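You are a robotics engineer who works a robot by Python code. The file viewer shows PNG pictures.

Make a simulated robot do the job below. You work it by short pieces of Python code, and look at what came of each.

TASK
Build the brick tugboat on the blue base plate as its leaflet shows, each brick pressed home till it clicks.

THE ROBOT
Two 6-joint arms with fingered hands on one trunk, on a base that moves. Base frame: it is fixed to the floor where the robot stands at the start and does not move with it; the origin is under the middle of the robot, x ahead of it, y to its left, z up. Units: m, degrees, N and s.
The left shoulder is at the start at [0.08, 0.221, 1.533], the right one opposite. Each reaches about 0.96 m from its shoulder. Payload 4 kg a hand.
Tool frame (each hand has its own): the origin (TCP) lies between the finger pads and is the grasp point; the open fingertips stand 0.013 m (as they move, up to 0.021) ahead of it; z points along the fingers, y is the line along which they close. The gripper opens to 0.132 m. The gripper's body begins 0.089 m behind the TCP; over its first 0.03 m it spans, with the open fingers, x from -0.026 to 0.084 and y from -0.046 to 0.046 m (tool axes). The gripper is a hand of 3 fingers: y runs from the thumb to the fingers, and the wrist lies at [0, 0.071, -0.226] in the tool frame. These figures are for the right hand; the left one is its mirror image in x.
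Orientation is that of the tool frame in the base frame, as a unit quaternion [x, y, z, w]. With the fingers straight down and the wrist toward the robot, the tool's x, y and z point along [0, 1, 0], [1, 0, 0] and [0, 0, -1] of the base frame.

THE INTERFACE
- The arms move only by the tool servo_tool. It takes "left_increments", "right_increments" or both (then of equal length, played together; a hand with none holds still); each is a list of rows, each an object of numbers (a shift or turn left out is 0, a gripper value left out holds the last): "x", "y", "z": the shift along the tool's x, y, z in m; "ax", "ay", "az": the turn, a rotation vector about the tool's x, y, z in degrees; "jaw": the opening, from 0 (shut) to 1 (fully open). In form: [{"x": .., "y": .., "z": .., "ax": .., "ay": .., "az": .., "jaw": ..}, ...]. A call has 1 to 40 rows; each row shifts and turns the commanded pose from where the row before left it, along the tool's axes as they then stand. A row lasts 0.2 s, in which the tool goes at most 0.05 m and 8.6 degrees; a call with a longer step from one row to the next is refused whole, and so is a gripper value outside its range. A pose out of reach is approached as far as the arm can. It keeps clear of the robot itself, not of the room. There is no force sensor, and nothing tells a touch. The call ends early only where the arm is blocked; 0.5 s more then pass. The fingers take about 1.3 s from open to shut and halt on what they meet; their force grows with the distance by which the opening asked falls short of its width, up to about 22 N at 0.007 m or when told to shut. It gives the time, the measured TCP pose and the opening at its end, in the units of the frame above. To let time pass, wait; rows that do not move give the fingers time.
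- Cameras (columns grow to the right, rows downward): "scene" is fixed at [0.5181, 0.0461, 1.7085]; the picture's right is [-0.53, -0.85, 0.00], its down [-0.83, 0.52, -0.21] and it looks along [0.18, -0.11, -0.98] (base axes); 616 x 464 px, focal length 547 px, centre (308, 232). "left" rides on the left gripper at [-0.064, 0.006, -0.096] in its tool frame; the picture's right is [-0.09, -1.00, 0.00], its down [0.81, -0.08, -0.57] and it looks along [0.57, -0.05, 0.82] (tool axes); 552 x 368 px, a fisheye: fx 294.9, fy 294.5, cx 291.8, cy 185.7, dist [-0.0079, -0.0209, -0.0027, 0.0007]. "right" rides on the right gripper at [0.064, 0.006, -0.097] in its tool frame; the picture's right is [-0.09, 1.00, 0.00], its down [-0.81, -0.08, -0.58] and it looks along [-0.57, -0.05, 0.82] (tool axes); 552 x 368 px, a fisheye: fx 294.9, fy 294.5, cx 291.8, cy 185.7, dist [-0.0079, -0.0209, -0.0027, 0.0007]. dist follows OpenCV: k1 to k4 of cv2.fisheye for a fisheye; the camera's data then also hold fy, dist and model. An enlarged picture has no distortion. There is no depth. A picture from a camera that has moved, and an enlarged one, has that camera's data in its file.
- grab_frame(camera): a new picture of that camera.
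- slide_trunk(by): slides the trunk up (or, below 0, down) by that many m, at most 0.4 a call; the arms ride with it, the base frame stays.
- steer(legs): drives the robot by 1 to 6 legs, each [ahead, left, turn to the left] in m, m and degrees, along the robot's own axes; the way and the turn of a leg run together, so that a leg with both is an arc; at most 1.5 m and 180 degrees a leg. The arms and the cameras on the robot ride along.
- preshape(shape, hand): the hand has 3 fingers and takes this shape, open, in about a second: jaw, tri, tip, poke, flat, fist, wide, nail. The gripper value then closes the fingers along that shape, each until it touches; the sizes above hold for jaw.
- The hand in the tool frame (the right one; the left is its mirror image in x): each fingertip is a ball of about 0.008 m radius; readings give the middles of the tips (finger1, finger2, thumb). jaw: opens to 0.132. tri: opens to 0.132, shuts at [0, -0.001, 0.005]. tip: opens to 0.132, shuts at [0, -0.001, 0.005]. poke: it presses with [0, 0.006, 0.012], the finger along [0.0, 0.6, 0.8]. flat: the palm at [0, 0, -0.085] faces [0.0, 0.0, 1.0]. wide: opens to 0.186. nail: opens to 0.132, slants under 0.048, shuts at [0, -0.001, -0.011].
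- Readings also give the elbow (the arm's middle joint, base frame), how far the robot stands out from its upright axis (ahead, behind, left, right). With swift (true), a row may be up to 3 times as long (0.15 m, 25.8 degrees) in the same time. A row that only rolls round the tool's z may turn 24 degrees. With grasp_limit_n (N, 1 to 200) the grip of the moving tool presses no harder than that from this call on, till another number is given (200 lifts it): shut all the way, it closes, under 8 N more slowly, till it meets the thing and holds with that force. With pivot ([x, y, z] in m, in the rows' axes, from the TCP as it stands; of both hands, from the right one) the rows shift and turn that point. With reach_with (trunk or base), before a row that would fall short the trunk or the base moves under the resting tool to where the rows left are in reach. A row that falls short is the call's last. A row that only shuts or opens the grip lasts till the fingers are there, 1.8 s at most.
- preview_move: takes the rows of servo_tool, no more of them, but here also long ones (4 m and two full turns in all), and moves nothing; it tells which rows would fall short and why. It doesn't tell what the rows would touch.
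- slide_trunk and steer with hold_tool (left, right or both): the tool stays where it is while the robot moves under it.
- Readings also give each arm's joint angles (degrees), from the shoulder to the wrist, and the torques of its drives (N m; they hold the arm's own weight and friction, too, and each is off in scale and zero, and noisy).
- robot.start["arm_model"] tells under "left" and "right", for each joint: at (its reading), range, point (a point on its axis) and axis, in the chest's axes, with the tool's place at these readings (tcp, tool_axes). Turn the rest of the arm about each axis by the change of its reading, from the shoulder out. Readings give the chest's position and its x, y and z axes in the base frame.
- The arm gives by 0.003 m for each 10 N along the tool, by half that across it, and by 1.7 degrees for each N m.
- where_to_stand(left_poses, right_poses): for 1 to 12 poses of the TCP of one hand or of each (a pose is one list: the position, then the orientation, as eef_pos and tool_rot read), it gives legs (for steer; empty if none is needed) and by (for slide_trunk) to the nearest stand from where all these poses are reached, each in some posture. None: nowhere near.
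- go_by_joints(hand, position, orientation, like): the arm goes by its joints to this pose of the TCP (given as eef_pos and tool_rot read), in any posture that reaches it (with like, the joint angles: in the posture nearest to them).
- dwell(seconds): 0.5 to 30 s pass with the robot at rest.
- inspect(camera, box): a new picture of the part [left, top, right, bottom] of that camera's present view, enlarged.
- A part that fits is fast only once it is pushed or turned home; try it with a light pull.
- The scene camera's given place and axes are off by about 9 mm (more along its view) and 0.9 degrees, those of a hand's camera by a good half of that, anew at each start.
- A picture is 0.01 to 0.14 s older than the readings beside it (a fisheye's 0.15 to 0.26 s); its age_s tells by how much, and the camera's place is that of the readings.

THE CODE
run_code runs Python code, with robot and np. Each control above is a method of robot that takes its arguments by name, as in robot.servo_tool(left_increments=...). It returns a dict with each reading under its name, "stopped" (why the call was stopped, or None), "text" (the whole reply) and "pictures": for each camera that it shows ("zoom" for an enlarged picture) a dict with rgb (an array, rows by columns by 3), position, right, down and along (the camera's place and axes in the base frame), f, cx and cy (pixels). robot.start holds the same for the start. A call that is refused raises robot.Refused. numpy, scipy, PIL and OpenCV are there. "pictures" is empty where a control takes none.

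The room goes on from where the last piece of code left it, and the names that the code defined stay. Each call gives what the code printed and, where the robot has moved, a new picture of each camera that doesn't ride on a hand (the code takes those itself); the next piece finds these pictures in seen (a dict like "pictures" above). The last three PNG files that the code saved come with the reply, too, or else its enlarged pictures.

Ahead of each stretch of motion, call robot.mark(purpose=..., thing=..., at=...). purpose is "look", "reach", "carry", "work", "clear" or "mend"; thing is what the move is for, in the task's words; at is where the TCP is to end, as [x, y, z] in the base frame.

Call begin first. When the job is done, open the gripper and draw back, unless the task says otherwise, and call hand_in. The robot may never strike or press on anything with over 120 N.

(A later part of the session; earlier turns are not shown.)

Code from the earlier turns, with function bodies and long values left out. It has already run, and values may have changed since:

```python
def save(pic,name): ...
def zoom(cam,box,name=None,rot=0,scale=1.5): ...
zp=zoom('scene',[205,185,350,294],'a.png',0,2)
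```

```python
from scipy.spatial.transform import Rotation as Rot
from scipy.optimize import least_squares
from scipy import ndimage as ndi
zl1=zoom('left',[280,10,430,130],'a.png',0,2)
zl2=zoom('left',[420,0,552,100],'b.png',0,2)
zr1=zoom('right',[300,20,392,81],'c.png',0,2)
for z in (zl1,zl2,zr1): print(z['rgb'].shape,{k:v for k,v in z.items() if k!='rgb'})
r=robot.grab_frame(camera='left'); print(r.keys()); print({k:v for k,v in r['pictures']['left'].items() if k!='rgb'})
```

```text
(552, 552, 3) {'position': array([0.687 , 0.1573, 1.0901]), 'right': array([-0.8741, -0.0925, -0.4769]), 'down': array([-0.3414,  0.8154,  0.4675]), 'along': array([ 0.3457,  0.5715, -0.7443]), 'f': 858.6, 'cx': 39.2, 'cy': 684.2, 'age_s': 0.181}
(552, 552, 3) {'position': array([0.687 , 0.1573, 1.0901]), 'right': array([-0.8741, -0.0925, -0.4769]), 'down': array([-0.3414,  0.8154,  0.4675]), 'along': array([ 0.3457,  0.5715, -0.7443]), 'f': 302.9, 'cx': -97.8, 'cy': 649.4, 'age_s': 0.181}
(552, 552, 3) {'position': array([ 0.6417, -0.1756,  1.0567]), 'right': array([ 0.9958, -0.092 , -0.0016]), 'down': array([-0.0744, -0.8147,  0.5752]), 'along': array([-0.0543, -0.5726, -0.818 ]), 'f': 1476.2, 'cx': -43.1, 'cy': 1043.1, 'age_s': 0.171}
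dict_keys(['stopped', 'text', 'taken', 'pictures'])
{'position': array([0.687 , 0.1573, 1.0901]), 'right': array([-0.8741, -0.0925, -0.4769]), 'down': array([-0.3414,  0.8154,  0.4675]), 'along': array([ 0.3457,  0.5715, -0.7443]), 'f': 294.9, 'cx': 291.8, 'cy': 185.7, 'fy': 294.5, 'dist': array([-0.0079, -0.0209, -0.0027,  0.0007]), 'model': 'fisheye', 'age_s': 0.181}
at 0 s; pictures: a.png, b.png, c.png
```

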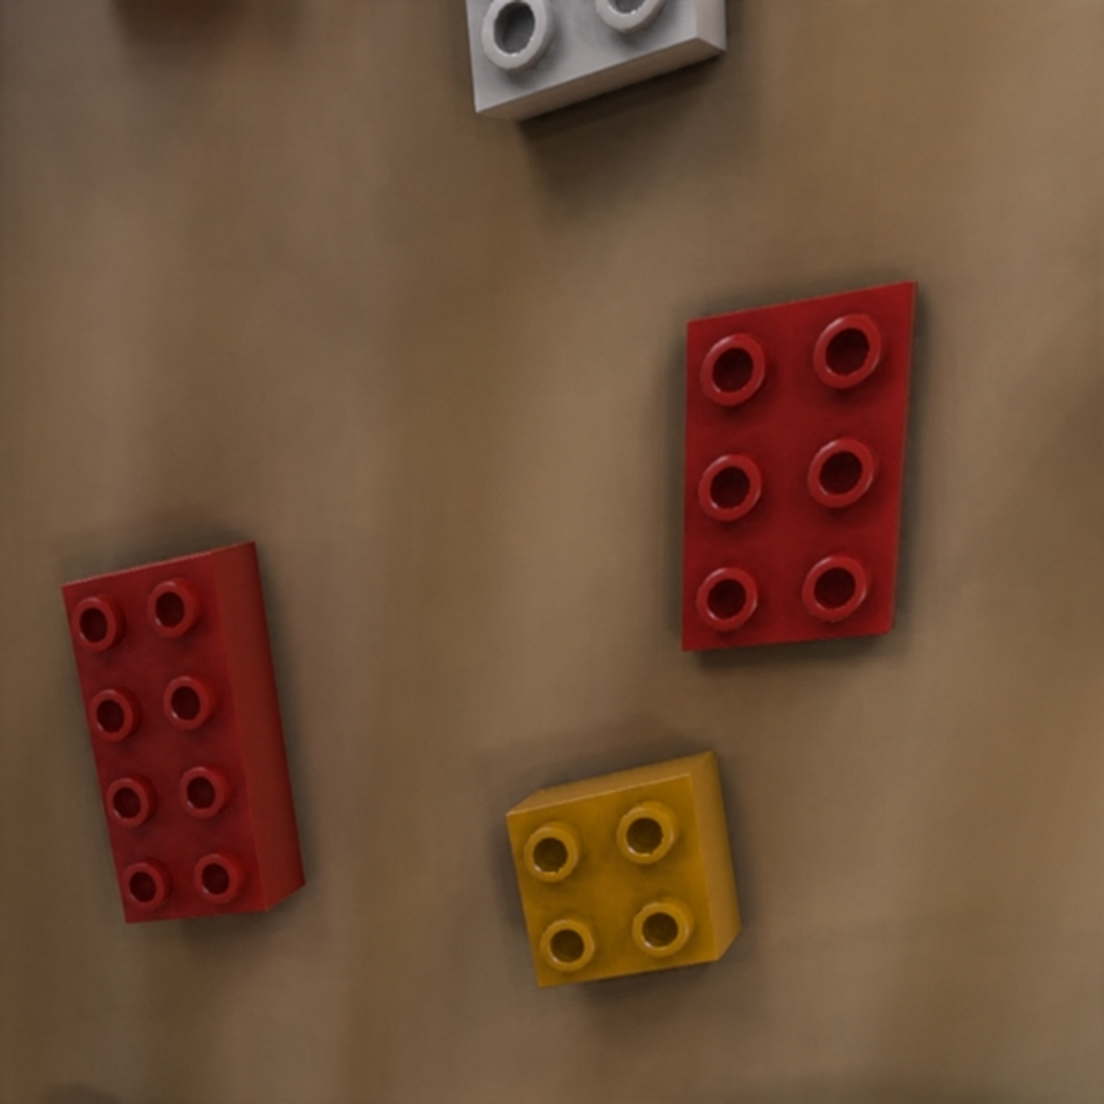

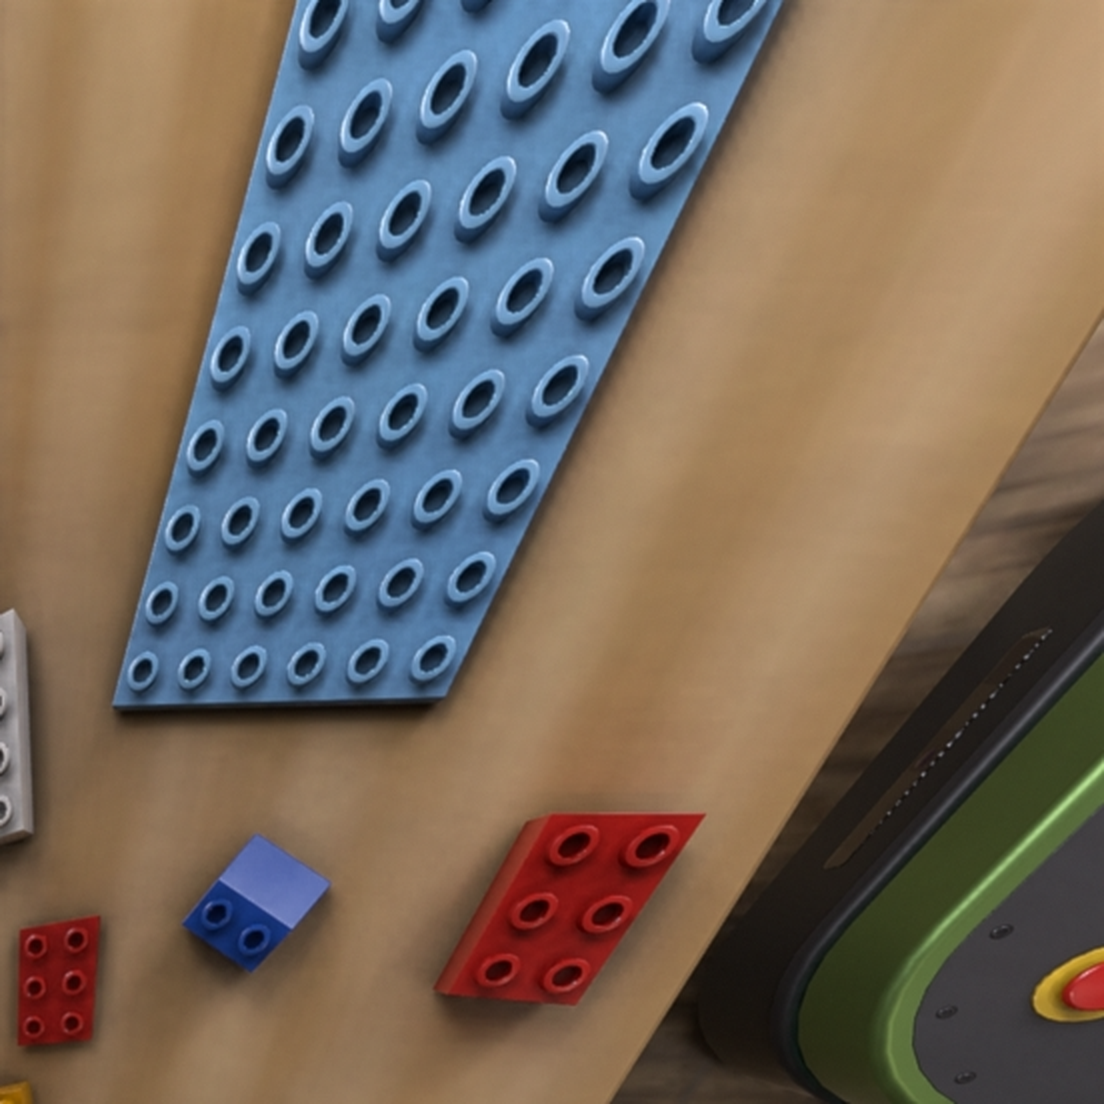

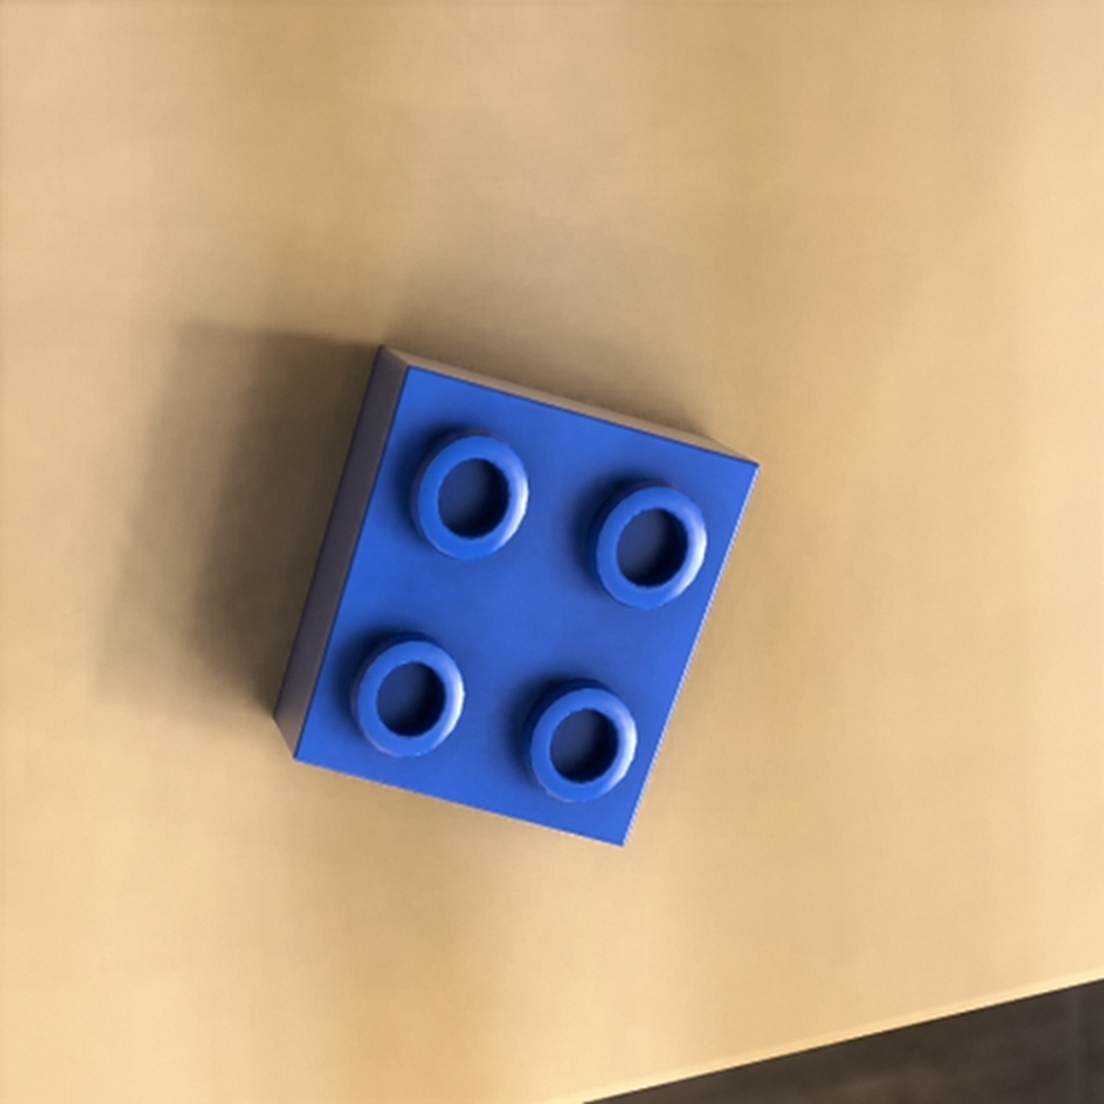

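```python
lib = r'''
import numpy as np, cv2
from PIL import Image
from scipy.spatial.transform import Rotation as Rot
from scipy.optimize import least_squares
from scipy import ndimage as ndi
G=dict(p=0.016,H=0.0192,hs=0.0045,ro=0.0047,ri=0.0029,gap=0.0001,Hp=0.0064,Hb=0.0064,lip=0.004)
def T_(R=np.eye(3),t=(0,0,0)):
    T=np.eye(4);T[:3,:3]=R;T[:3,3]=t;return T
def Tv(v): return T_(Rot.from_rotvec(v[3:6]).as_matrix(),v[:3])
def vT(T): return np.r_[T[:3,3],Rot.from_matrix(T[:3,:3]).as_rotvec()]
def Tz(x,y,z,yaw): return T_(Rot.from_euler('z',yaw,degrees=True).as_matrix(),(x,y,z))
def inv(T): return T_(T[:3,:3].T,-T[:3,:3].T@T[:3,3])
def ap(T,P): return np.asarray(P)@T[:3,:3].T+T[:3,3]
def orth(R):
    U,_,V=np.linalg.svd(R);return U@V
def camT(p): return T_(orth(np.c_[p['right'],p['down'],p['along']]),p['position'])
def pr(p,Pc): return np.stack([p['f']*Pc[...,0]/Pc[...,2]+p['cx'],p['f']*Pc[...,1]/Pc[...,2]+p['cy']],-1)
def ray(p,uv): return np.array([(uv[0]-p['cx'])/p['f'],(uv[1]-p['cy'])/p['f'],1.])
def onz(p,uv,z,Tc=None):
    Tc=camT(p) if Tc is None else Tc
    d=Tc[:3,:3]@ray(p,uv);o=Tc[:3,3];return o+d*(z-o[2])/d[2]
def show(T):
    e=Rot.from_matrix(T[:3,:3]).as_euler('xyz',degrees=True)
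    return 'xyz %.2f %.2f %.2f mm  rpy %.2f %.2f %.2f'%(*(T[:3,3]*1000),*e)
class Part:
    # origin: middle of the bottom; x along nx
    def __init__(s,nx,ny,hk='H',slope=False): s.nx,s.ny,s.hk,s.slope=nx,ny,hk,slope
    def dims(s,g=None):
        g=g or G
        return s.nx*g['p']/2-g['gap'],s.ny*g['p']/2-g['gap'],g[s.hk]
    def studs(s,g=None):
        g=g or G
        xs=(np.arange(s.nx)-(s.nx-1)/2)*g['p'];ys=(np.arange(s.ny)-(s.ny-1)/2)*g['p']
        if s.slope: xs=xs[:1]
        return np.array([(x,y) for x in xs for y in ys])
    def feats(s,g=None,nc=16,per=6):
        g=g or G
        a,b,h=s.dims(g);P=[];Tn=[];K=[]
        th=(np.arange(nc)+.5)*2*np.pi/nc;c,sn=np.cos(th),np.sin(th)
        S=s.studs(g)
        for r,k in((g['ri'],0),(g['ro'],1)):
            Q=S[:,None,:]+r*np.c_[c,sn][None]
            P.append(np.c_[Q.reshape(-1,2),np.full(len(S)*nc,h+g['hs'])]);Tn.append(np.tile(np.c_[-sn,c,0*c],(len(S),1)));K+= [k]*(len(S)*nc)
        def seg(A,B,n,k):
            A=np.array(A,float);B=np.array(B,float);t=(np.arange(n)+.8)/(n+.6)
            P.append(A+(B-A)*t[:,None]);Tn.append(np.tile((B-A)/np.linalg.norm(B-A),(n,1)));K.extend([k]*n)
        if not s.slope:
            for z,k in((h,2),(0,3)):
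                for sg in(-1,1):
                    seg((-a,sg*b,z),(a,sg*b,z),per*s.nx,k);seg((sg*a,-b,z),(sg*a,b,z),per*s.ny,k)
            if h>0.012:
                for sx in(-1,1):
                    for sy in(-1,1): seg((sx*a,sy*b,0),(sx*a,sy*b,h),per,4)
        else:
            l=g['lip'];x0=g.get('x0',0.)
            for sg in(-1,1):
                seg((-a,sg*b,h),(x0,sg*b,h),per,2);seg((x0,sg*b,h),(a,sg*b,l),per,2);seg((-a,sg*b,0),(a,sg*b,0),2*per,3)
                seg((sg*a,-b,0),(sg*a,b,0),2*per,3);seg((-a,sg*b,0),(-a,sg*b,h),per,4)
            seg((-a,-b,h),(-a,b,h),2*per,2);seg((x0,-b,h),(x0,b,h),2*per,2);seg((a,-b,l),(a,b,l),2*per,2)
        return np.vstack(P),np.vstack(Tn),np.array(K)
    def hides(s,O,P,eps=0.00025):
        # O eye, P points, both in the part's frame
        a,b,h=s.dims();D=P-O
        planes=[((1,0,0),a-eps),((-1,0,0),a-eps),((0,1,0),b-eps),((0,-1,0),b-eps),((0,0,1),h-eps),((0,0,-1),-eps)]
        if s.slope:
            n=np.array([h-G['lip'],0,a-G.get('x0',0.)]);n/=np.linalg.norm(n);planes.append((n,n@[G.get('x0',0.),0,h]-eps))
        t0=np.zeros(len(P));t1=np.ones(len(P))
        for n,d in planes:
            n=np.array(n,float);dn=D@n;dn=np.where(abs(dn)<1e-12,1e-12,dn);t=(d-O@n)/dn
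            t0=np.where(dn<0,np.maximum(t0,t),t0);t1=np.where(dn>0,np.minimum(t1,t),t1)
        hid=t0<t1
        S=s.studs();dz=np.where(abs(D[:,2])<1e-9,1e-9,D[:,2])
        ta=(h+G['hs']-0.0003-O[2])/dz;tb=(h-O[2])/dz
        lo=np.maximum(np.minimum(ta,tb),0);hi=np.minimum(np.maximum(ta,tb),1)
        ok=lo<hi
        if ok.any():
            W=S[None]-O[:2];d2=D[ok,:2];tt=(W*d2[:,None]).sum(-1)/((d2**2).sum(-1)[:,None]+1e-15)
            tt=np.clip(tt,lo[ok,None],hi[ok,None]);dd=np.linalg.norm(W-tt[...,None]*d2[:,None],axis=-1)
            hid[ok]|=(dd<G['ro']+0.0002).any(1)
        return hid
def sph_hides(C,r,P):
    # eye at 0
    hid=np.zeros(len(P),bool)
    for c,rr in zip(C,r):
        t=np.clip(P@c/(P**2).sum(1),0,1);hid|=np.linalg.norm(P*t[:,None]-c,axis=1)<rr
    return hid
def prep(p):
    if 'im' not in p:
        im=np.asarray(p['rgb']).astype(np.float32)
        p['im']=cv2.GaussianBlur(np.sqrt(im+4)*12,(0,0),0.8)
    return p['im']
def visible(p,part,Tco,others=(),sph=None,kinds=None,nc=16):
    P,Tn,K=part.feats(nc=nc);Pc=ap(Tco,P);uv=pr(p,Pc);h,w=p['rgb'].shape[:2]
    ok=(Pc[:,2]>0.01)&(uv[:,0]>6)&(uv[:,0]<w-6)&(uv[:,1]>6)&(uv[:,1]<h-6)
    if kinds is not None: ok&=np.isin(K,kinds)
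    idx=np.where(ok)[0]
    idx=idx[~part.hides(inv(Tco)[:3,3],P[idx])]
    for q,Tq in others:
        if len(idx)==0: break
        Ti=inv(Tq);idx=idx[~q.hides(Ti[:3,3],ap(Ti,Pc[idx]),eps=-0.0006)]
    if sph is not None and len(idx): idx=idx[~sph_hides(sph[0],sph[1],Pc[idx])]
    return idx,P,Tn,K
def match(p,part,Tco,rmm,others=(),sph=None,kinds=None,nc=16,thr=2.0):
    idx,P,Tn,K=visible(p,part,Tco,others,sph,kinds,nc)
    if len(idx)==0: return None
    im=prep(p);Pc=ap(Tco,P[idx]);uv=pr(p,Pc)
    t=pr(p,ap(Tco,P[idx]+1e-4*Tn[idx]))-uv;sc=np.linalg.norm(t,axis=1)/1e-4;t/=np.linalg.norm(t,axis=1)[:,None];n=np.c_[-t[:,1],t[:,0]]
    pm=p['f']/Pc[:,2]*1e-3
    Rp=np.maximum(rmm*pm,1.6);R=int(np.ceil(Rp.max()))+2
    s=np.arange(-R,R+.1,0.5);prof=0
    for k in(-1,0,1):
        X=uv[:,None,:]+s[None,:,None]*n[:,None,:]+(k*np.minimum(0.3*pm,2.5))[:,None,None]*t[:,None,:]-0.5
        prof=prof+cv2.remap(im,X[...,0].astype(np.float32),X[...,1].astype(np.float32),cv2.INTER_CUBIC,borderMode=cv2.BORDER_REPLICATE)/3
    g=np.linalg.norm(prof[:,2:]-prof[:,:-2],axis=-1);s=s[1:-1]
    pk=np.zeros_like(g,bool);pk[:,1:-1]=(g[:,1:-1]>=g[:,:-2])&(g[:,1:-1]>g[:,2:])
    w=g*pk*np.exp(-0.5*(s[None]/Rp[:,None]/0.8)**2)*(abs(s[None])<=Rp[:,None])
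    j=w.argmax(1);ii=np.arange(len(j));ok=(w[ii,j]>0)&(g[ii,j]>thr);j=np.clip(j,1,len(s)-2)
    a,b,c=g[ii,j-1],g[ii,j],g[ii,j+1];d=np.clip(0.5*(a-c)/(a-2*b+c-1e-9),-1,1)*0.5
    m=uv+n*(s[j]+d)[:,None]
    return dict(p=p,part=part,idx=idx[ok],uv=m[ok],n=n[ok],w=np.sqrt(np.clip(b[ok]/10,0.1,1)),pm=pm[ok],K=K[idx][ok],nc=nc,P=P[idx][ok],nvis=len(idx))
def resid(m,Tco,g=None):
    P=m['P'] if g is None else m['part'].feats(g,nc=m['nc'])[0][m['idx']]
    return ((pr(m['p'],ap(Tco,P))-m['uv'])*m['n']).sum(1)
def draw(p,items,name,scale=2,crop=None,ms=()):
    im=cv2.resize(np.asarray(p['rgb']).astype(np.uint8),None,fx=scale,fy=scale,interpolation=cv2.INTER_CUBIC)
    for it in items:
        part,Tco=it[:2]
        idx,P,Tn,K=visible(p,part,Tco,[o[:2] for o in items if o is not it])
        col=it[2] if len(it)>2 else (0,255,0)
        for u in pr(p,ap(Tco,P[idx])): cv2.circle(im,(int((u[0]*scale-.5)*16),int((u[1]*scale-.5)*16)),20,col,-1,cv2.LINE_AA,4)
    for m in ms:
        for u in m['uv']: cv2.circle(im,(int((u[0]*scale-.5)*16),int((u[1]*scale-.5)*16)),14,(255,0,255),-1,cv2.LINE_AA,4)
    if name: Image.fromarray(im).save(name)
    return im
'''
open('lib.py','w').write(lib); exec(lib)
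S0=robot.start['pictures']['scene']
# plate: pose from four corner studs, then depth from the pitch
uv=np.array([(147,549),(865,90),(1080,402),(355,876)])/2
obj=np.array([(-5.5,2.5,0),(5.5,2.5,0),(5.5,-2.5,0),(-5.5,-2.5,0)])*0.016
def f(x):
    return (pr(zp,ap(inv(camT(zp))@Tz(*x),obj))-uv).ravel()
s=least_squares(f,[0.66,0,0.76,-90]);print(s.x,s.fun)
# stereo check on a plate stud and a brick stud
def tri(obs):
    A=np.zeros((3,3));b=np.zeros(3)
    for p,u in obs:
        Tc=camT(p);d=Tc[:3,:3]@ray(p,u);d/=np.linalg.norm(d);M=np.eye(3)-np.outer(d,d);A+=M;b+=M@Tc[:3,3]
    return np.linalg.solve(A,b)
a=tri([(zp,(147/2,549/2)),(zl2,(143/2,671/2))]);b=tri([(zp,(355/2,876/2)),(zl2,(433/2,658/2))]);print(a,b,np.linalg.norm(a-b)/5)
```

```text
[ 7.02147416e-01 -5.88090348e-03  7.73993323e-01 -8.84072148e+01] [-0.26161638  0.1220143  -0.00094687 -0.10318895  0.01526144  0.22293849
  0.24375709 -0.23887947]
[0.73713385 0.0849606  0.76578445] [0.6549075  0.08453429 0.78118833] 0.01673156713914844
at 0 s; pictures: none, as the robot has not moved
```

```python
PARTS=dict(base=Part(12,6,'Hb'),Ra=Part(4,2),Rb=Part(4,2),R3=Part(3,2),Wa=Part(4,2),Wb=Part(4,2),B=Part(2,2),S=Part(2,2,slope=True),W=Part(2,2),P=Part(3,2,'Hp'),Y1=Part(2,2),Y2=Part(2,2),K=Part(2,2))
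pix=dict(Ra=(184,195),Rb=(118,251),R3=(236,337),Wa=(241,155),Wb=(197,231),B=(385,175),S=(209,298),W=(287,120),P=(174,280),Y1=(349,203),Y2=(140,296),K=(323,162))
ZT=0.774-G['hs']-G['Hb']
ZS={}
for k,(u,v) in pix.items():
    ZS[k]=zoom('scene',[u-40,v-30,u+40,v+30])
def score(p,part,Tco,gm):
    idx,P,Tn,K=visible(p,part,Tco,kinds=[0,1,2])
    if len(idx)<10: return 0
    uv=pr(p,ap(Tco,P[idx]))-.5
    return cv2.remap(gm,uv[None,:,0].astype(np.float32),uv[None,:,1].astype(np.float32),cv2.INTER_LINEAR).mean()
def gmap(p,sg=1.2):
    im=prep(p);gx=cv2.Sobel(im,cv2.CV_32F,1,0)/8;gy=cv2.Sobel(im,cv2.CV_32F,0,1)/8
    return cv2.GaussianBlur(np.sqrt(np.sqrt((gx**2+gy**2).sum(-1))),(0,0),sg)
def coarse(p,part,Tcw,x0,dxy=0.006,st=0.001,yaws=(0,),sg=1.5):
    gm=gmap(p,sg);best=(-1,None)
    g=np.arange(-dxy,dxy+1e-6,st);DX,DY=[a.ravel() for a in np.meshgrid(g,g)]
    for dy in yaws:
        T=Tz(x0[0],x0[1],x0[2],x0[3]+dy);idx,P,Tn,K=visible(p,part,Tcw@T,kinds=[0,1,2])
        if len(idx)<10: continue
        Pw=ap(T,P[idx])[None]+np.c_[DX,DY,0*DX][:,None]
        uv=(pr(p,ap(Tcw,Pw))-.5).astype(np.float32)
        sc=cv2.remap(gm,uv[...,0],uv[...,1],cv2.INTER_LINEAR).mean(1);j=sc.argmax()
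        if sc[j]>best[0]: best=(sc[j],[x0[0]+DX[j],x0[1]+DY[j],x0[2],x0[3]+dy])
    return best
X={'base':[0.70215,-0.00588,ZT,-88.407]}
tiles=[]
for k in pix:
    p=ZS[k];Tcw=inv(camT(p));c=onz(S0,pix[k],ZT+0.015)
    per=360 if k=='S' else 90 if PARTS[k].nx==2 else 180
    sc,x=coarse(p,PARTS[k],Tcw,[c[0],c[1],ZT,-90],0.008,0.001,np.arange(-per/2,per/2,2))
    for rmm in(1.2,0.8,0.5):
        m=match(p,PARTS[k],Tcw@Tz(*x),rmm)
        s=least_squares(lambda y:resid(m,Tcw@Tz(y[0],y[1],ZT,y[2]))*m['w'],[x[0],x[1],x[3]],loss='cauchy',f_scale=0.5,x_scale=[.001,.001,1]);x=[s.x[0],s.x[1],ZT,s.x[2]]
    X[k]=x;print(k,np.round(x,4),round(sc,2),np.median(abs(s.fun)).round(2))
    tiles.append(draw(p,[(PARTS[k],Tcw@Tz(*x))],None,1)[50:420,110:510])
Image.fromarray(np.vstack([np.hstack(tiles[i:i+4]) for i in(0,4,8)])).save('a.png')
```

```text
Ra [  0.8594   0.0918   0.7631 -83.6448] 2.62 0.39
Rb [  0.832    0.2404   0.7631 -69.9758] 2.54 0.36
R3 [  0.5971   0.1382   0.7631 -86.7086] 3.18 0.4
Wa [ 8.70800e-01 -3.37000e-02  7.63100e-01 -7.91503e+01] 3.27 0.42
Wb [  0.7909   0.1045   0.7631 -70.0109] 2.88 0.36
B [   0.7025   -0.2289    0.7631 -108.3675] 3.57 0.44
S [   0.6774    0.1442    0.7631 -112.4315] 3.32 0.34
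W [  0.8833  -0.138    0.7631 -66.5675] 3.52 0.45
P [  0.7377   0.1805   0.7631 -74.0412] 3.13 0.39
Y1 [  0.6905  -0.1493   0.7631 -93.5567] 3.53 0.49
Y2 [  0.7446   0.244    0.7631 -64.4054] 2.54 0.41
K [  0.7808  -0.1512   0.7631 -74.2534] 3.37 0.54
at 0 s; pictures: a.png
```

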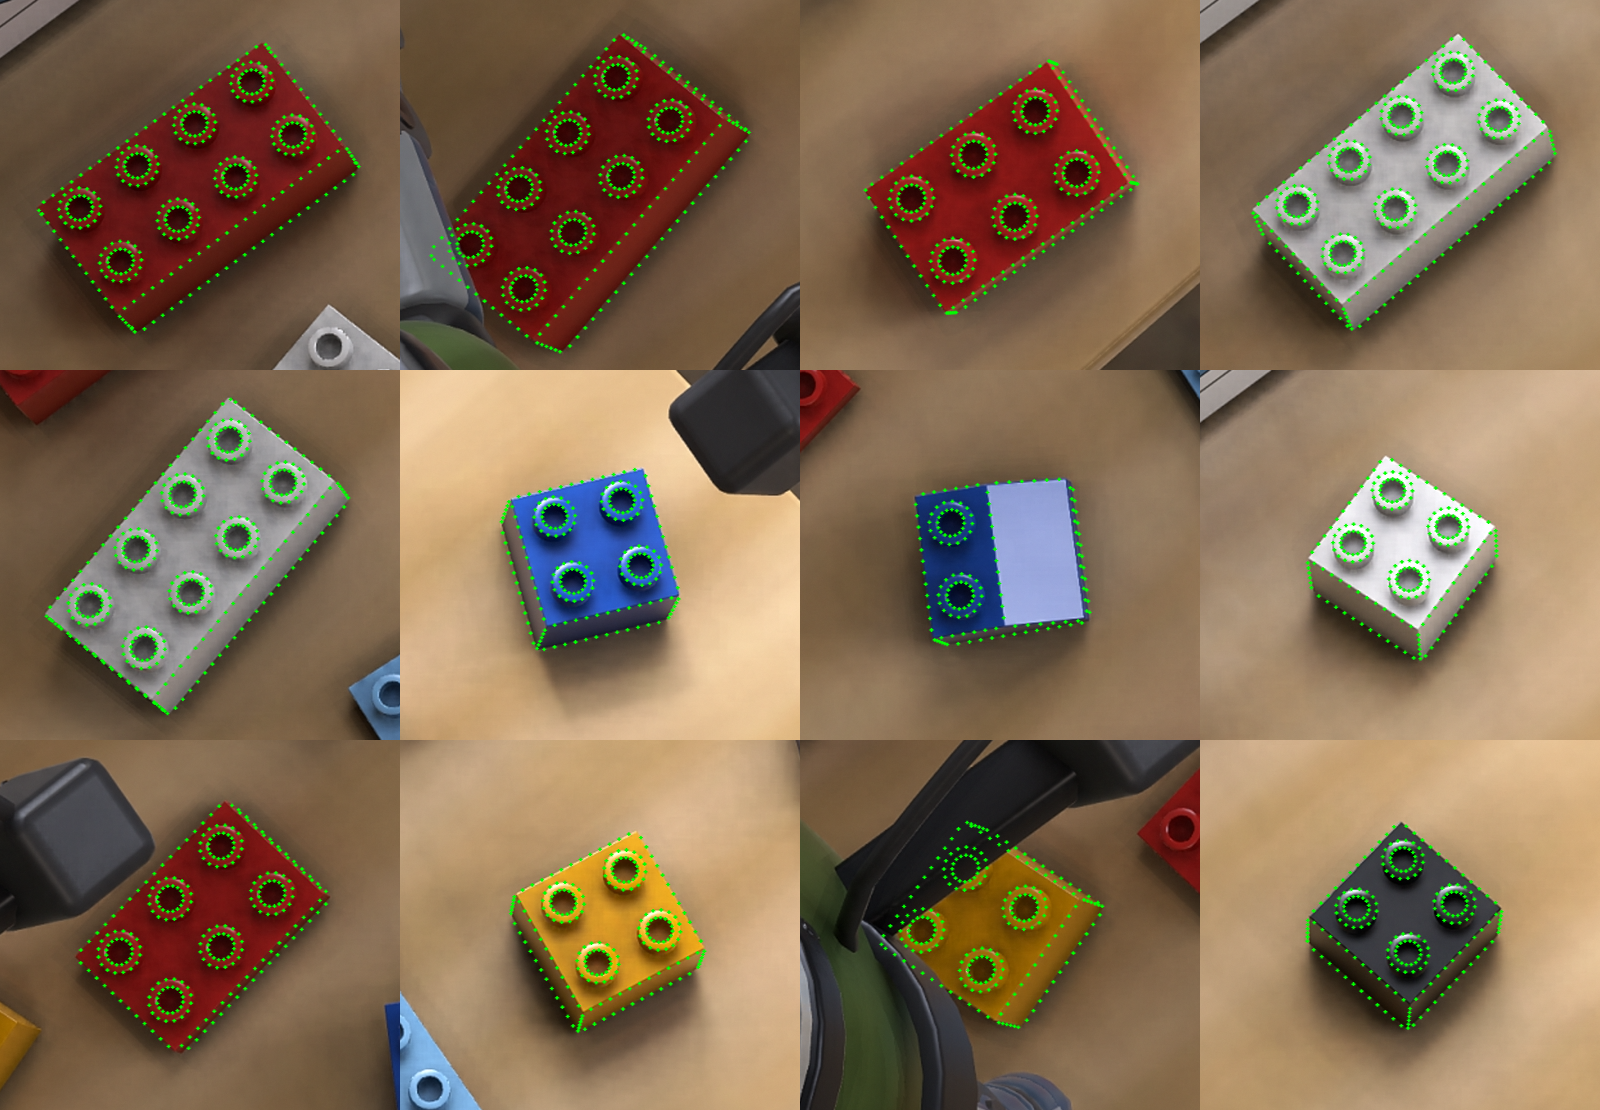

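```python
lib2=r'''
FE=dict(f=294.9,fy=294.5,cx=291.8,cy=185.7,dist=np.array([-0.0079,-0.0209,-0.0027,0.0007]))
def fish(Pc):
    Pc=np.atleast_2d(Pc);r=np.hypot(Pc[:,0],Pc[:,1]);th=np.arctan2(r,Pc[:,2]);k=FE['dist']
    td=th*(1+k[0]*th**2+k[1]*th**4+k[2]*th**6+k[3]*th**8);s=td/np.maximum(r,1e-12)
    return np.c_[FE['f']*Pc[:,0]*s+FE['cx'],FE['fy']*Pc[:,1]*s+FE['cy']]
def corners(part):
    a,b,h=part.dims();return np.array([(x,y,z) for x in(-a,a) for y in(-b,b) for z in(0,h+G['hs'])])
def boxfor(cam,Pc,mg=6):
    if cam=='scene': uv=pr(S0,Pc);W,H=616,464
    else: uv=fish(Pc);W,H=552,368
    lo=uv.min(0)-mg;hi=uv.max(0)+mg
    b=[max(0,int(lo[0])),max(0,int(lo[1])),min(W,int(hi[0])+1),min(H,int(hi[1])+1)]
    return b if b[2]-b[0]>12 and b[3]-b[1]>12 else None
def poseT(r,h): return T_(Rot.from_quat(r[h+'_tool_rot']).as_matrix(),r[h+'_eef_pos'])
'''
open('lib2.py','w').write(lib2); exec(lib2)
st=robot.start
print(st['left_eef_pos'],st['left_tool_rot'])
FL=robot.grab_frame(camera='left')['pictures']['left'];FR=robot.grab_frame(camera='right')['pictures']['right']
print(show(inv(poseT(st,'left'))@camT(FL)));print(show(inv(poseT(st,'right'))@camT(FR)))
X['base']=[0.70215,-0.00588,ZT,-88.407]
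ZS['base']=zp
ZS['base1']=zoom('scene',[205,220,305,295]);ZS['base2']=zoom('scene',[250,185,350,260])
ZL={};tiles=[]
for k in ['Rb','P','Y2','S','R3','Wb']:
    b=boxfor('left',ap(inv(camT(FL))@Tz(*X[k]),corners(PARTS[k])),14)
    p=ZL[k]=zoom('left',b);Tcw=inv(camT(p))
    sc,x=coarse(p,PARTS[k],Tcw,X[k],0.02,0.001,np.arange(-3,3.1,1))
    print(k,b,np.round(np.array(x)-X[k],4),sc);p['x0']=x
    tiles.append(draw(p,[(PARTS[k],Tcw@Tz(*x))],None,1))
Image.fromarray(np.vstack([np.hstack(tiles[i:i+3]) for i in(0,3)])).save('a.png')
sc,x=coarse(zr1,PARTS['B'],inv(camT(zr1)),X['B'],0.025,0.001,np.arange(-3,3.1,1));zr1['x0']=x;print(np.round(np.array(x)-X['B'],4))
draw(zr1,[(PARTS['B'],inv(camT(zr1))@Tz(*x))],'b.png',1);
```

```text
[0.7288, 0.2209, 1.0021] [0.685, 0.685, 0.175, 0.176]
xyz -63.74 5.64 -97.17 mm  rpy -35.11 0.11 -95.29
xyz 65.93 4.26 -96.91 mm  rpy -35.18 -0.00 95.36
Rb [269, 34, 341, 120] [-0.006  0.006  0.     0.   ] 2.4439232
P [361, 7, 425, 81] [-0.007  0.007  0.     0.   ] 2.9279287
Y2 [341, 66, 409, 131] [-0.006  0.008  0.    -1.   ] 2.538267
S [420, 0, 492, 64] [-0.008  0.007  0.    -1.   ] 3.0469558
R3 [494, 9, 552, 94] [-0.01   0.007  0.     0.   ] 3.0690627
Wb [314, 0, 392, 14] [-0.007  0.006  0.     1.   ] 2.726383
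[-0.015  0.008  0.     0.   ]
at 0 s; pictures: a.png, b.png
```

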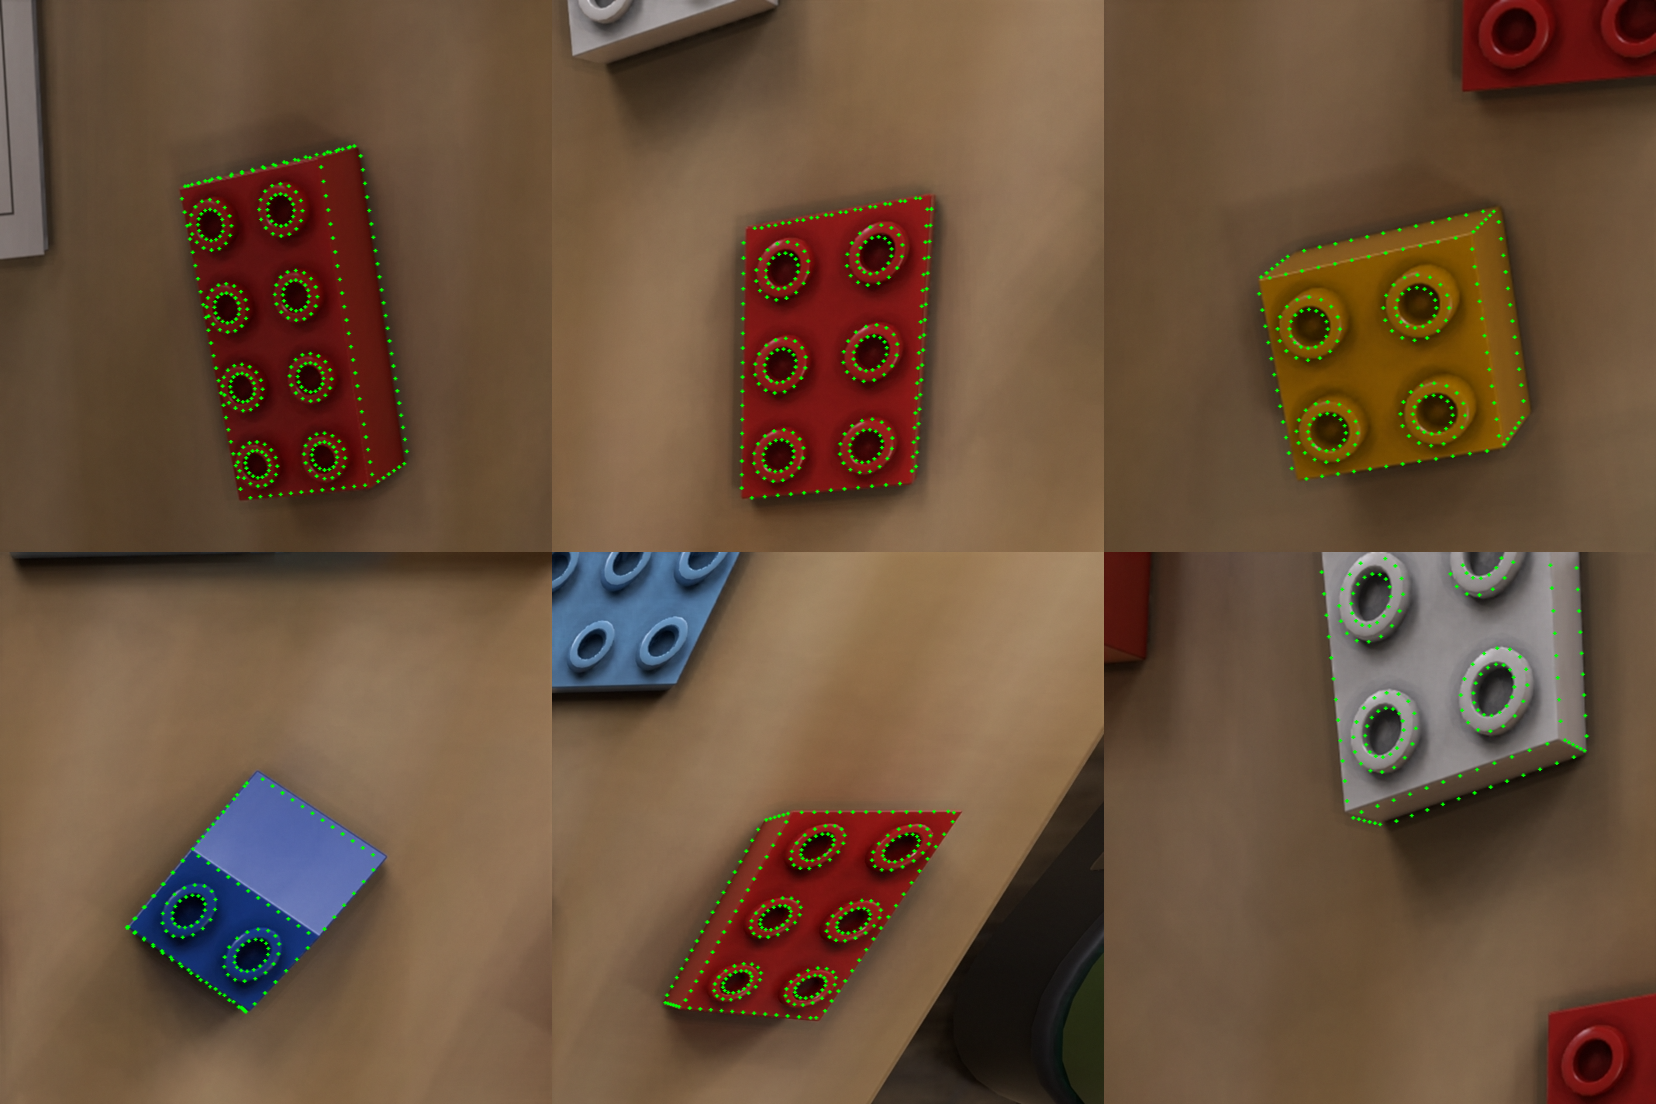

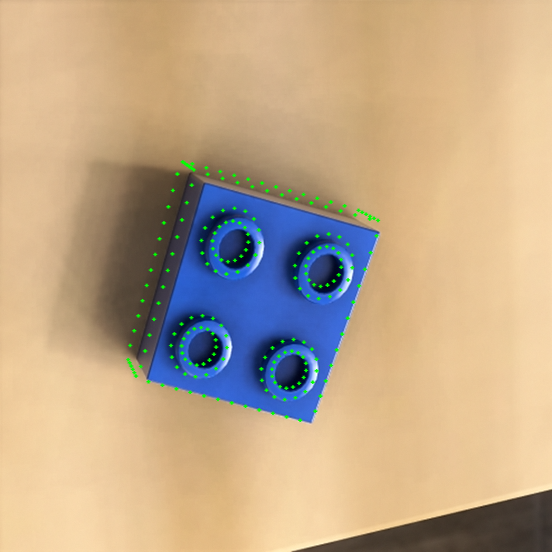

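```python
zl2['x0']=coarse(zl2,PARTS['base'],inv(camT(zl2)),np.array(X['base'])+[-0.009,0.006,0,0],0.006,0.001,np.arange(-2,2.1,1))[1]
print(np.array(zl2['x0'])-X['base'])
def fit6(p,part,Tco,rs=(1.5,1.0,0.6),others=(),sph=None,sig=(0.02,5),kinds=None):
    T0=Tco
    for rmm in rs:
        m=match(p,part,Tco,rmm,others,sph,kinds)
        s=least_squares(lambda y:np.r_[resid(m,T0@Tv(y))*m['w'],y[:3]/sig[0],y[3:]/np.radians(sig[1])],vT(inv(T0)@Tco),loss='cauchy',f_scale=0.7,x_scale=[.001]*3+[.02]*3)
        Tco=T0@Tv(s.x)
    return Tco,m
OB=[]
for k,p in ZS.items():
    kk='base' if k.startswith('base') else k
    T,m=fit6(p,PARTS[kk],inv(camT(p))@Tz(*X[kk]),(0.8,0.6),sig=(0.02,1));OB.append(['scene',kk,p,T,m])
for k,p in list(ZL.items())+[('base',zl2)]:
    T,m=fit6(p,PARTS[k],inv(camT(p))@Tz(*p['x0']),sig=(0.02,1));OB.append(['left',k,p,T,m])
T,m=fit6(zr1,PARTS['B'],inv(camT(zr1))@Tz(*zr1['x0']),(2,1.5,1,.6),sig=(0.02,1));OB.append(['right','B',zr1,T,m])
names=list(PARTS);gk=['H','hs','ro','ri','gap','Hp','Hb','lip','x0'];G['x0']=0.
def unpack(y):
    C={c:Tv(y[6*i:6*i+6]) for i,c in enumerate(['scene','left','right'])};zt=y[18]
    g=dict(G);g.update(zip(gk,y[19:19+len(gk)]));o=y[19+len(gk):].reshape(-1,3)
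    return C,zt,g,{k:[o[i,0],o[i,1],zt,o[i,2]] for i,k in enumerate(names)}
def F(y):
    C,zt,g,XX=unpack(y);r=[]
    for cam,k,p,T,m in OB:
        e=resid(m,inv(camT(p)@C[cam])@Tz(*XX[k]),g)*m['w']/0.6
        r.append(np.sign(e)*np.sqrt(np.log1p(e**2))*0.5)
    r+= [y[0:3]/np.array([.005,.005,.008]),y[3:6]/np.radians(.55),y[6:9]/.003,y[9:12]/np.radians(.3),y[12:15]/.003,y[15:18]/np.radians(.3)]
    return np.concatenate(r)
def F0(y):
    C,zt,g,XX=unpack(y);r=[]
    for cam,k,p,T,m in OB:
        c=corners(PARTS[k]);r.append((pr(p,ap(inv(camT(p)@C[cam])@Tz(*XX[k]),c))-pr(p,ap(T,c))).ravel())
    r+= [y[0:3]/np.array([.005,.005,.008]),y[3:6]/np.radians(.55),y[6:9]/.003,y[9:12]/np.radians(.3),y[12:15]/.003,y[15:18]/np.radians(.3),(y[19:19+len(gk)]-[G[k] for k in gk])/1e-4]
    return np.concatenate(r)
y=np.r_[np.zeros(18),ZT,[G[k] for k in gk],np.array([[X[k][0],X[k][1],X[k][3]] for k in names]).ravel()]
xs=np.r_[[.001,.001,.001,.002,.002,.002]*3,.001,[.001]*len(gk),[.001,.001,1]*len(names)]
y=least_squares(F0,y,x_scale=xs,loss='soft_l1').x
import time
for it in range(3):
    t0=time.time();s=least_squares(F,y,x_scale=xs,max_nfev=15);y=s.x;C,zt,g,XX=unpack(y);G.update(g)
    for o in OB:
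        o[3]=inv(camT(o[2])@C[o[0]])@Tz(*XX[o[1]]);o[4]=match(o[2],PARTS[o[1]],o[3],0.8)
    print(it,s.cost,zt,{k:round(v*1000,2) for k,v in g.items()},time.time()-t0)
for c in C: print(c,show(C[c]))
for k in XX: print(k,np.round(XX[k],4))
print([(o[0],o[1],np.median(abs(resid(o[4],o[3]))).round(2)) for o in OB])
```

```text
[-0.009  0.006  0.     0.   ]
0 506.5172352560695 0.7616213920791036 {'p': 16.0, 'H': np.float64(18.98), 'hs': np.float64(4.1), 'ro': np.float64(4.61), 'ri': np.float64(2.93), 'gap': np.float64(0.28), 'Hp': np.float64(6.07), 'Hb': np.float64(6.47), 'lip': np.float64(4.93), 'x0': np.float64(0.0)} 29.456137657165527
1 395.19661798543 0.7615971487851906 {'p': 16.0, 'H': np.float64(19.08), 'hs': np.float64(4.05), 'ro': np.float64(4.61), 'ri': np.float64(2.93), 'gap': np.float64(0.29), 'Hp': np.float64(6.19), 'Hb': np.float64(6.58), 'lip': np.float64(6.24), 'x0': np.float64(0.06)} 30.1143581867218
2 390.00351399446464 0.7615936261015058 {'p': 16.0, 'H': np.float64(19.09), 'hs': np.float64(4.04), 'ro': np.float64(4.61), 'ri': np.float64(2.93), 'gap': np.float64(0.29), 'Hp': np.float64(6.2), 'Hb': np.float64(6.56), 'lip': np.float64(7.75), 'x0': np.float64(0.03)} 35.729203939437866
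scene xyz -0.85 5.53 1.85 mm  rpy -0.18 -0.03 0.45
left xyz 4.28 -4.22 4.28 mm  rpy 0.09 -0.62 -0.44
right xyz 2.65 3.71 -6.72 mm  rpy -0.00 0.37 0.20
base [ 6.96200e-01 -7.00000e-04  7.61600e-01 -8.88629e+01]
Ra [  0.8541   0.0957   0.7616 -84.1455]
Rb [  0.8281   0.2444   0.7616 -70.4944]
R3 [  0.5925   0.1441   0.7616 -87.124 ]
Wa [ 8.64300e-01 -2.96000e-02  7.61600e-01 -7.96622e+01]
Wb [  0.7857   0.1089   0.7616 -70.4302]
B [   0.6948   -0.223     0.7616 -108.8146]
S [   0.6727    0.1496    0.7616 -113.0818]
W [  0.8758  -0.1338   0.7616 -67.0522]
P [  0.7333   0.1853   0.7616 -74.5235]
Y1 [  0.6835  -0.1437   0.7616 -94.0313]
Y2 [  0.7407   0.2487   0.7616 -64.9104]
K [  0.7734  -0.1463   0.7616 -74.8069]
[('scene', 'Ra', np.float64(0.27)), ('scene', 'Rb', np.float64(0.22)), ('scene', 'R3', np.float64(0.26)), ('scene', 'Wa', np.float64(0.18)), ('scene', 'Wb', np.float64(0.2)), ('scene', 'B', np.float64(0.17)), ('scene', 'S', np.float64(0.33)), ('scene', 'W', np.float64(0.16)), ('scene', 'P', np.float64(0.22)), ('scene', 'Y1', np.float64(0.26)), ('scene', 'Y2', np.float64(0.4)), ('scene', 'K', np.float64(0.39)), ('scene', 'base', np.float64(0.13)), ('scene', 'base', np.float64(0.16)), ('scene', 'base', np.float64(0.16)), ('left', 'Rb', np.float64(0.29)), ('left', 'P', np.float64(0.3)), ('left', 'Y2', np.float64(0.23)), ('left', 'S', np.float64(0.37)), ('left', 'R3', np.float64(0.17)), ('left', 'Wb', np.float64(0.22)), ('left', 'base', np.float64(0.2)), ('right', 'B', np.float64(0.24))]
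at 0 s; pictures: none, as the robot has not moved
```

```python
G.update(H=0.0192,Hp=0.0063,Hb=0.0064,x0=0.,lip=0.0085)
def mount(h):
    sx=-1 if h=='left' else 1
    return T_(camT(FL if h=='left' else FR)[:3,:3],(0,0,0))
tl=[]
for h,Fp in(('right',FR),('left',FL)):
    Tct=inv(camT(Fp)@C[h])@poseT(st,h);tips=ap(Tct,st[h+'_fingertips']);uv=fish(tips);print(h,uv)
    for grp in([0,1],[2]):
        c=uv[grp].mean(0);p=zoom(h,[int(c[0]-45),int(c[1]-50),int(c[0]+45),int(c[1]+70)])
        im=np.asarray(p['rgb']).astype(np.uint8).copy()
        for j in grp:
            t=tips[j];d=t/np.linalg.norm(t);e1=np.cross(d,[0,1,0]);e1/=np.linalg.norm(e1);e2=np.cross(d,e1)
            for a in np.arange(0,6.28,.2):
                u=pr(p,t+0.008*(np.cos(a)*e1+np.sin(a)*e2));cv2.circle(im,(int(u[0]),int(u[1])),1,(0,255,0),-1)
        tl.append(im)
Image.fromarray(np.vstack([np.hstack(tl[:2]),np.hstack(tl[2:])])).save('a.png')
```

```text
right [[451.42562118 132.54112617]
 [441.72435574 176.39820454]
 [136.49320451 180.82633354]]
left [[110.96319623 143.14282991]
 [121.88047606 189.67113258]
 [450.49842502 196.28771539]]
at 0 s; pictures: a.png
```

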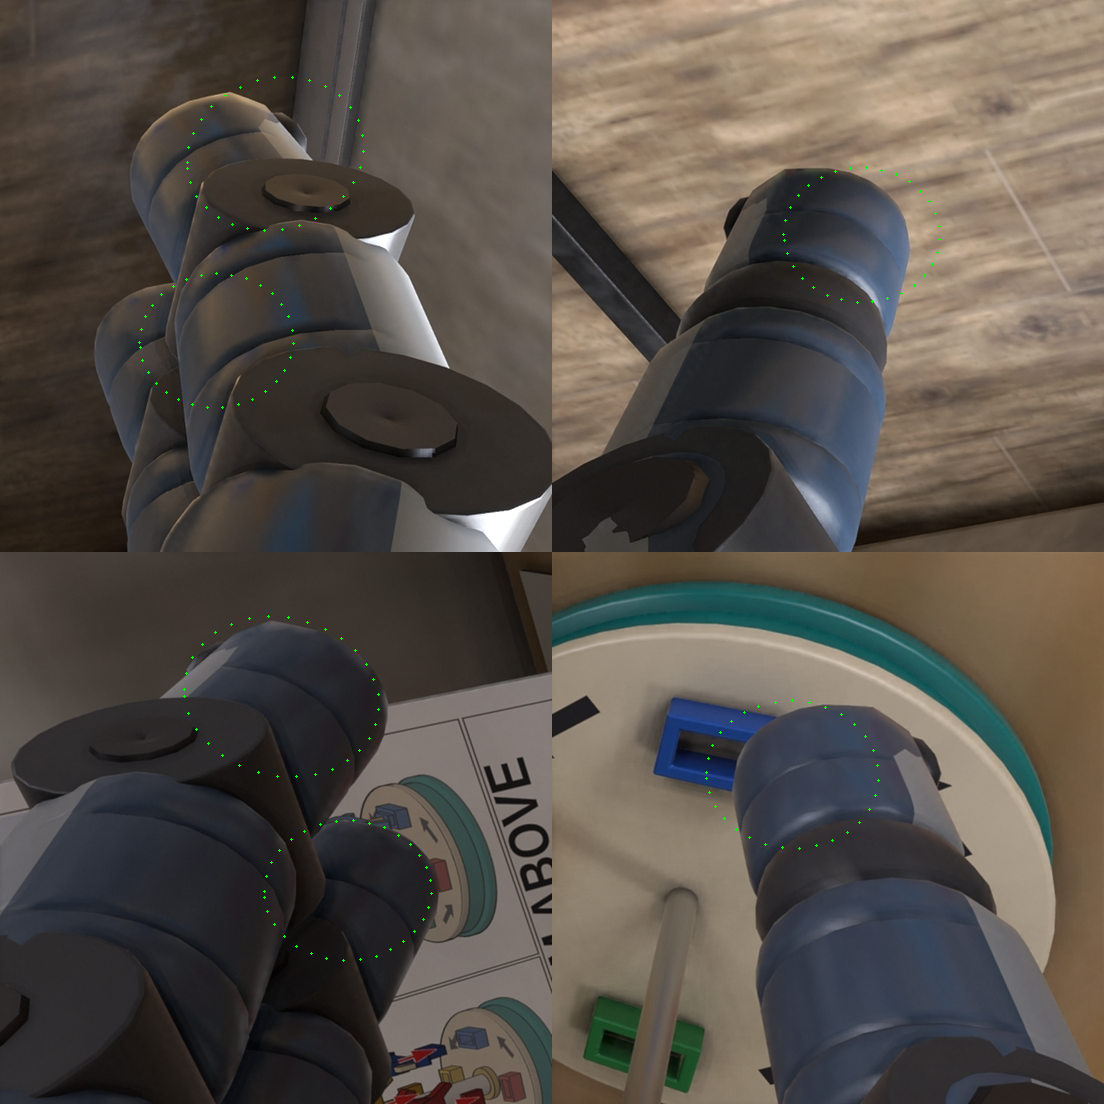

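```python
lib3=r'''
AM=robot.start['arm_model']
def fk(h,q,pts=False):
    a=AM[h];T=np.eye(4);PP=[]
    for i in range(7):
        PP.append(ap(T,np.array(a['point'][i])))
        if i==2: continue
        ax=np.array(a['axis'][i]);R=Rot.from_rotvec(ax/np.linalg.norm(ax)*np.radians(q[i]-a['at'][i])).as_matrix();p=np.array(a['point'][i])
        T=T@T_(R,p-R@p)
    T=T@T_(orth(np.array(a['tool_axes']).T),a['tcp'])
    return (T,np.array(PP)) if pts else T
def ik(h,Tt,q0):
    a=AM[h];q=np.array(q0,float);act=[0,1,3,4,5,6]
    for it in range(60):
        T=np.eye(4);J=[];O=[]
        for i in act:
            ax=np.array(a['axis'][i]);ax/=np.linalg.norm(ax);p=np.array(a['point'][i])
            J.append(T[:3,:3]@ax);O.append(ap(T,p));R=cv2.Rodrigues(ax*np.radians(q[i]-a['at'][i]))[0];T=T@T_(R,p-R@p)
        T=T@T_(orth(np.array(a['tool_axes']).T),a['tcp'])
        e=np.r_[Tt[:3,3]-T[:3,3],0.3*cv2.Rodrigues(Tt[:3,:3]@T[:3,:3].T)[0].ravel()]
        if np.linalg.norm(e)<1e-4: break
        Jm=np.array([np.r_[np.cross(j,T[:3,3]-o),0.3*j] for j,o in zip(J,O)]).T
        d=np.degrees(Jm.T@np.linalg.solve(Jm@Jm.T+1e-5*np.eye(6),e));d*=min(1,15/abs(d).max());q[act]+=d
    return q,np.linalg.norm(e)
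def margin(h,q):
    r=np.array(AM[h]['range']);m=np.minimum(q-r[:,0],r[:,1]-q);m[2]=99;return m
def down(x,y,z,psi):
    c,s=np.cos(np.radians(psi)),np.sin(np.radians(psi))
    return T_(np.array([[-s,c,0],[c,s,0],[0,0,-1.]]).T,(x,y,z))
'''
open('lib3.py','w').write(lib3); exec(lib3)
Ts=camT(S0)@C['scene']
for n,u in dict(tab_corner=(437,196),tab_front=(165,440),tab_back=(255,5),leaf_l=(101,221),leaf_r=(288,84),leaf2=(50,221)).items(): print(n,onz(S0,u,zt,Ts).round(3))
print('base front',onz(S0,(415,396),0.3,Ts).round(3),onz(S0,(340,455),0.3,Ts).round(3))
# leaflet: rectangle from its picture
def unfish(uv):
    p=cv2.fisheye.undistortPoints(np.array([[uv]],float),np.array([[FE['f'],0,FE['cx']],[0,FE['fy'],FE['cy']],[0,0,1]]),FE['dist'])[0,0];return np.r_[p,1]
def tri2(us,ul):
    A=np.zeros((3,3));b=np.zeros(3)
    for Tc,d in((Ts,ray(S0,us)),(camT(FL)@C['left'],unfish(ul))):
        d=Tc[:3,:3]@d;d/=np.linalg.norm(d);M=np.eye(3)-np.outer(d,d);A+=M;b+=M@Tc[:3,3]
    return np.linalg.solve(A,b).round(3)
print('leaflet corner',tri2((101,221),(266,70)),'5',tri2((40,150),(125,85)),'2',tri2((56,67),(52,17)))
jobs=dict(Ra=-84.1,R3=2.9,Rb=-70.5,Wa=-79.7,Wb=19.6,B=-18.8,S=-23.1,W=22.9,P=15.5,Y1=-4,Y2=25,K=15.2)
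poses=[down(XX[k][0],XX[k][1],zt+dz,ps) for k,ps in jobs.items() for dz in(0.02,0.10)]+[down(0.696,y,zt+dz,1) for y in(-.05,.05) for dz in(0.025,0.15)]
res=[]
for h in('left',):
  for bx in(0.15,0.2,0.25,0.3):
    for by in(-0.25,-0.12,0):
        for dz in(0,-0.07,-0.14,-0.21):
            Tc=Tz(0.0046+bx,by,1.5318+dz,0);w=[]
            for P in poses:
                q,e=ik(h,inv(Tc)@P,[0,45,0,40,0,-100,0]);m=margin(h,q);m[3]-=0
                w.append(m.min() if e<1e-3 else -100*e-20)
            res.append((round(min(w),1),h,bx,by,dz,int(np.sum(np.array(w)<2))))
for r in sorted(res,reverse=True)[:12]: print(r)
```

```text
tab_corner [ 0.615 -0.285  0.762]
tab_front [0.515 0.328 0.762]
tab_back [ 1.116 -0.209  0.762]
leaf_l [0.896 0.244 0.762]
leaf_r [ 0.942 -0.175  0.762]
leaf2 [0.945 0.32  0.762]
base front [ 0.274 -0.108  0.3  ] [0.259 0.124 0.3  ]
leaflet corner [0.896 0.243 0.762] 5 [0.98  0.238 0.92 ] 2 [1.041 0.143 0.985]
(np.float64(-25.5), 'left', 0.3, -0.25, 0, 14)
(np.float64(-26.9), 'left', 0.3, 0, -0.07, 18)
(np.float64(-27.3), 'left', 0.25, -0.12, -0.07, 20)
(np.float64(-27.8), 'left', 0.3, -0.12, 0, 13)
(np.float64(-27.8), 'left', 0.25, -0.25, -0.07, 18)
(np.float64(-28.8), 'left', 0.3, -0.12, -0.07, 19)
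(np.float64(-28.8), 'left', 0.2, -0.25, -0.07, 22)
(np.float64(-29.2), 'left', 0.25, -0.25, 0, 15)
(np.float64(-29.4), 'left', 0.3, -0.25, -0.07, 20)
(np.float64(-31.1), 'left', 0.2, -0.12, -0.07, 22)
(np.float64(-31.3), 'left', 0.25, 0, -0.07, 23)
(np.float64(-31.4), 'left', 0.25, -0.12, 0, 17)
at 0 s; pictures: none, as the robot has not moved
```

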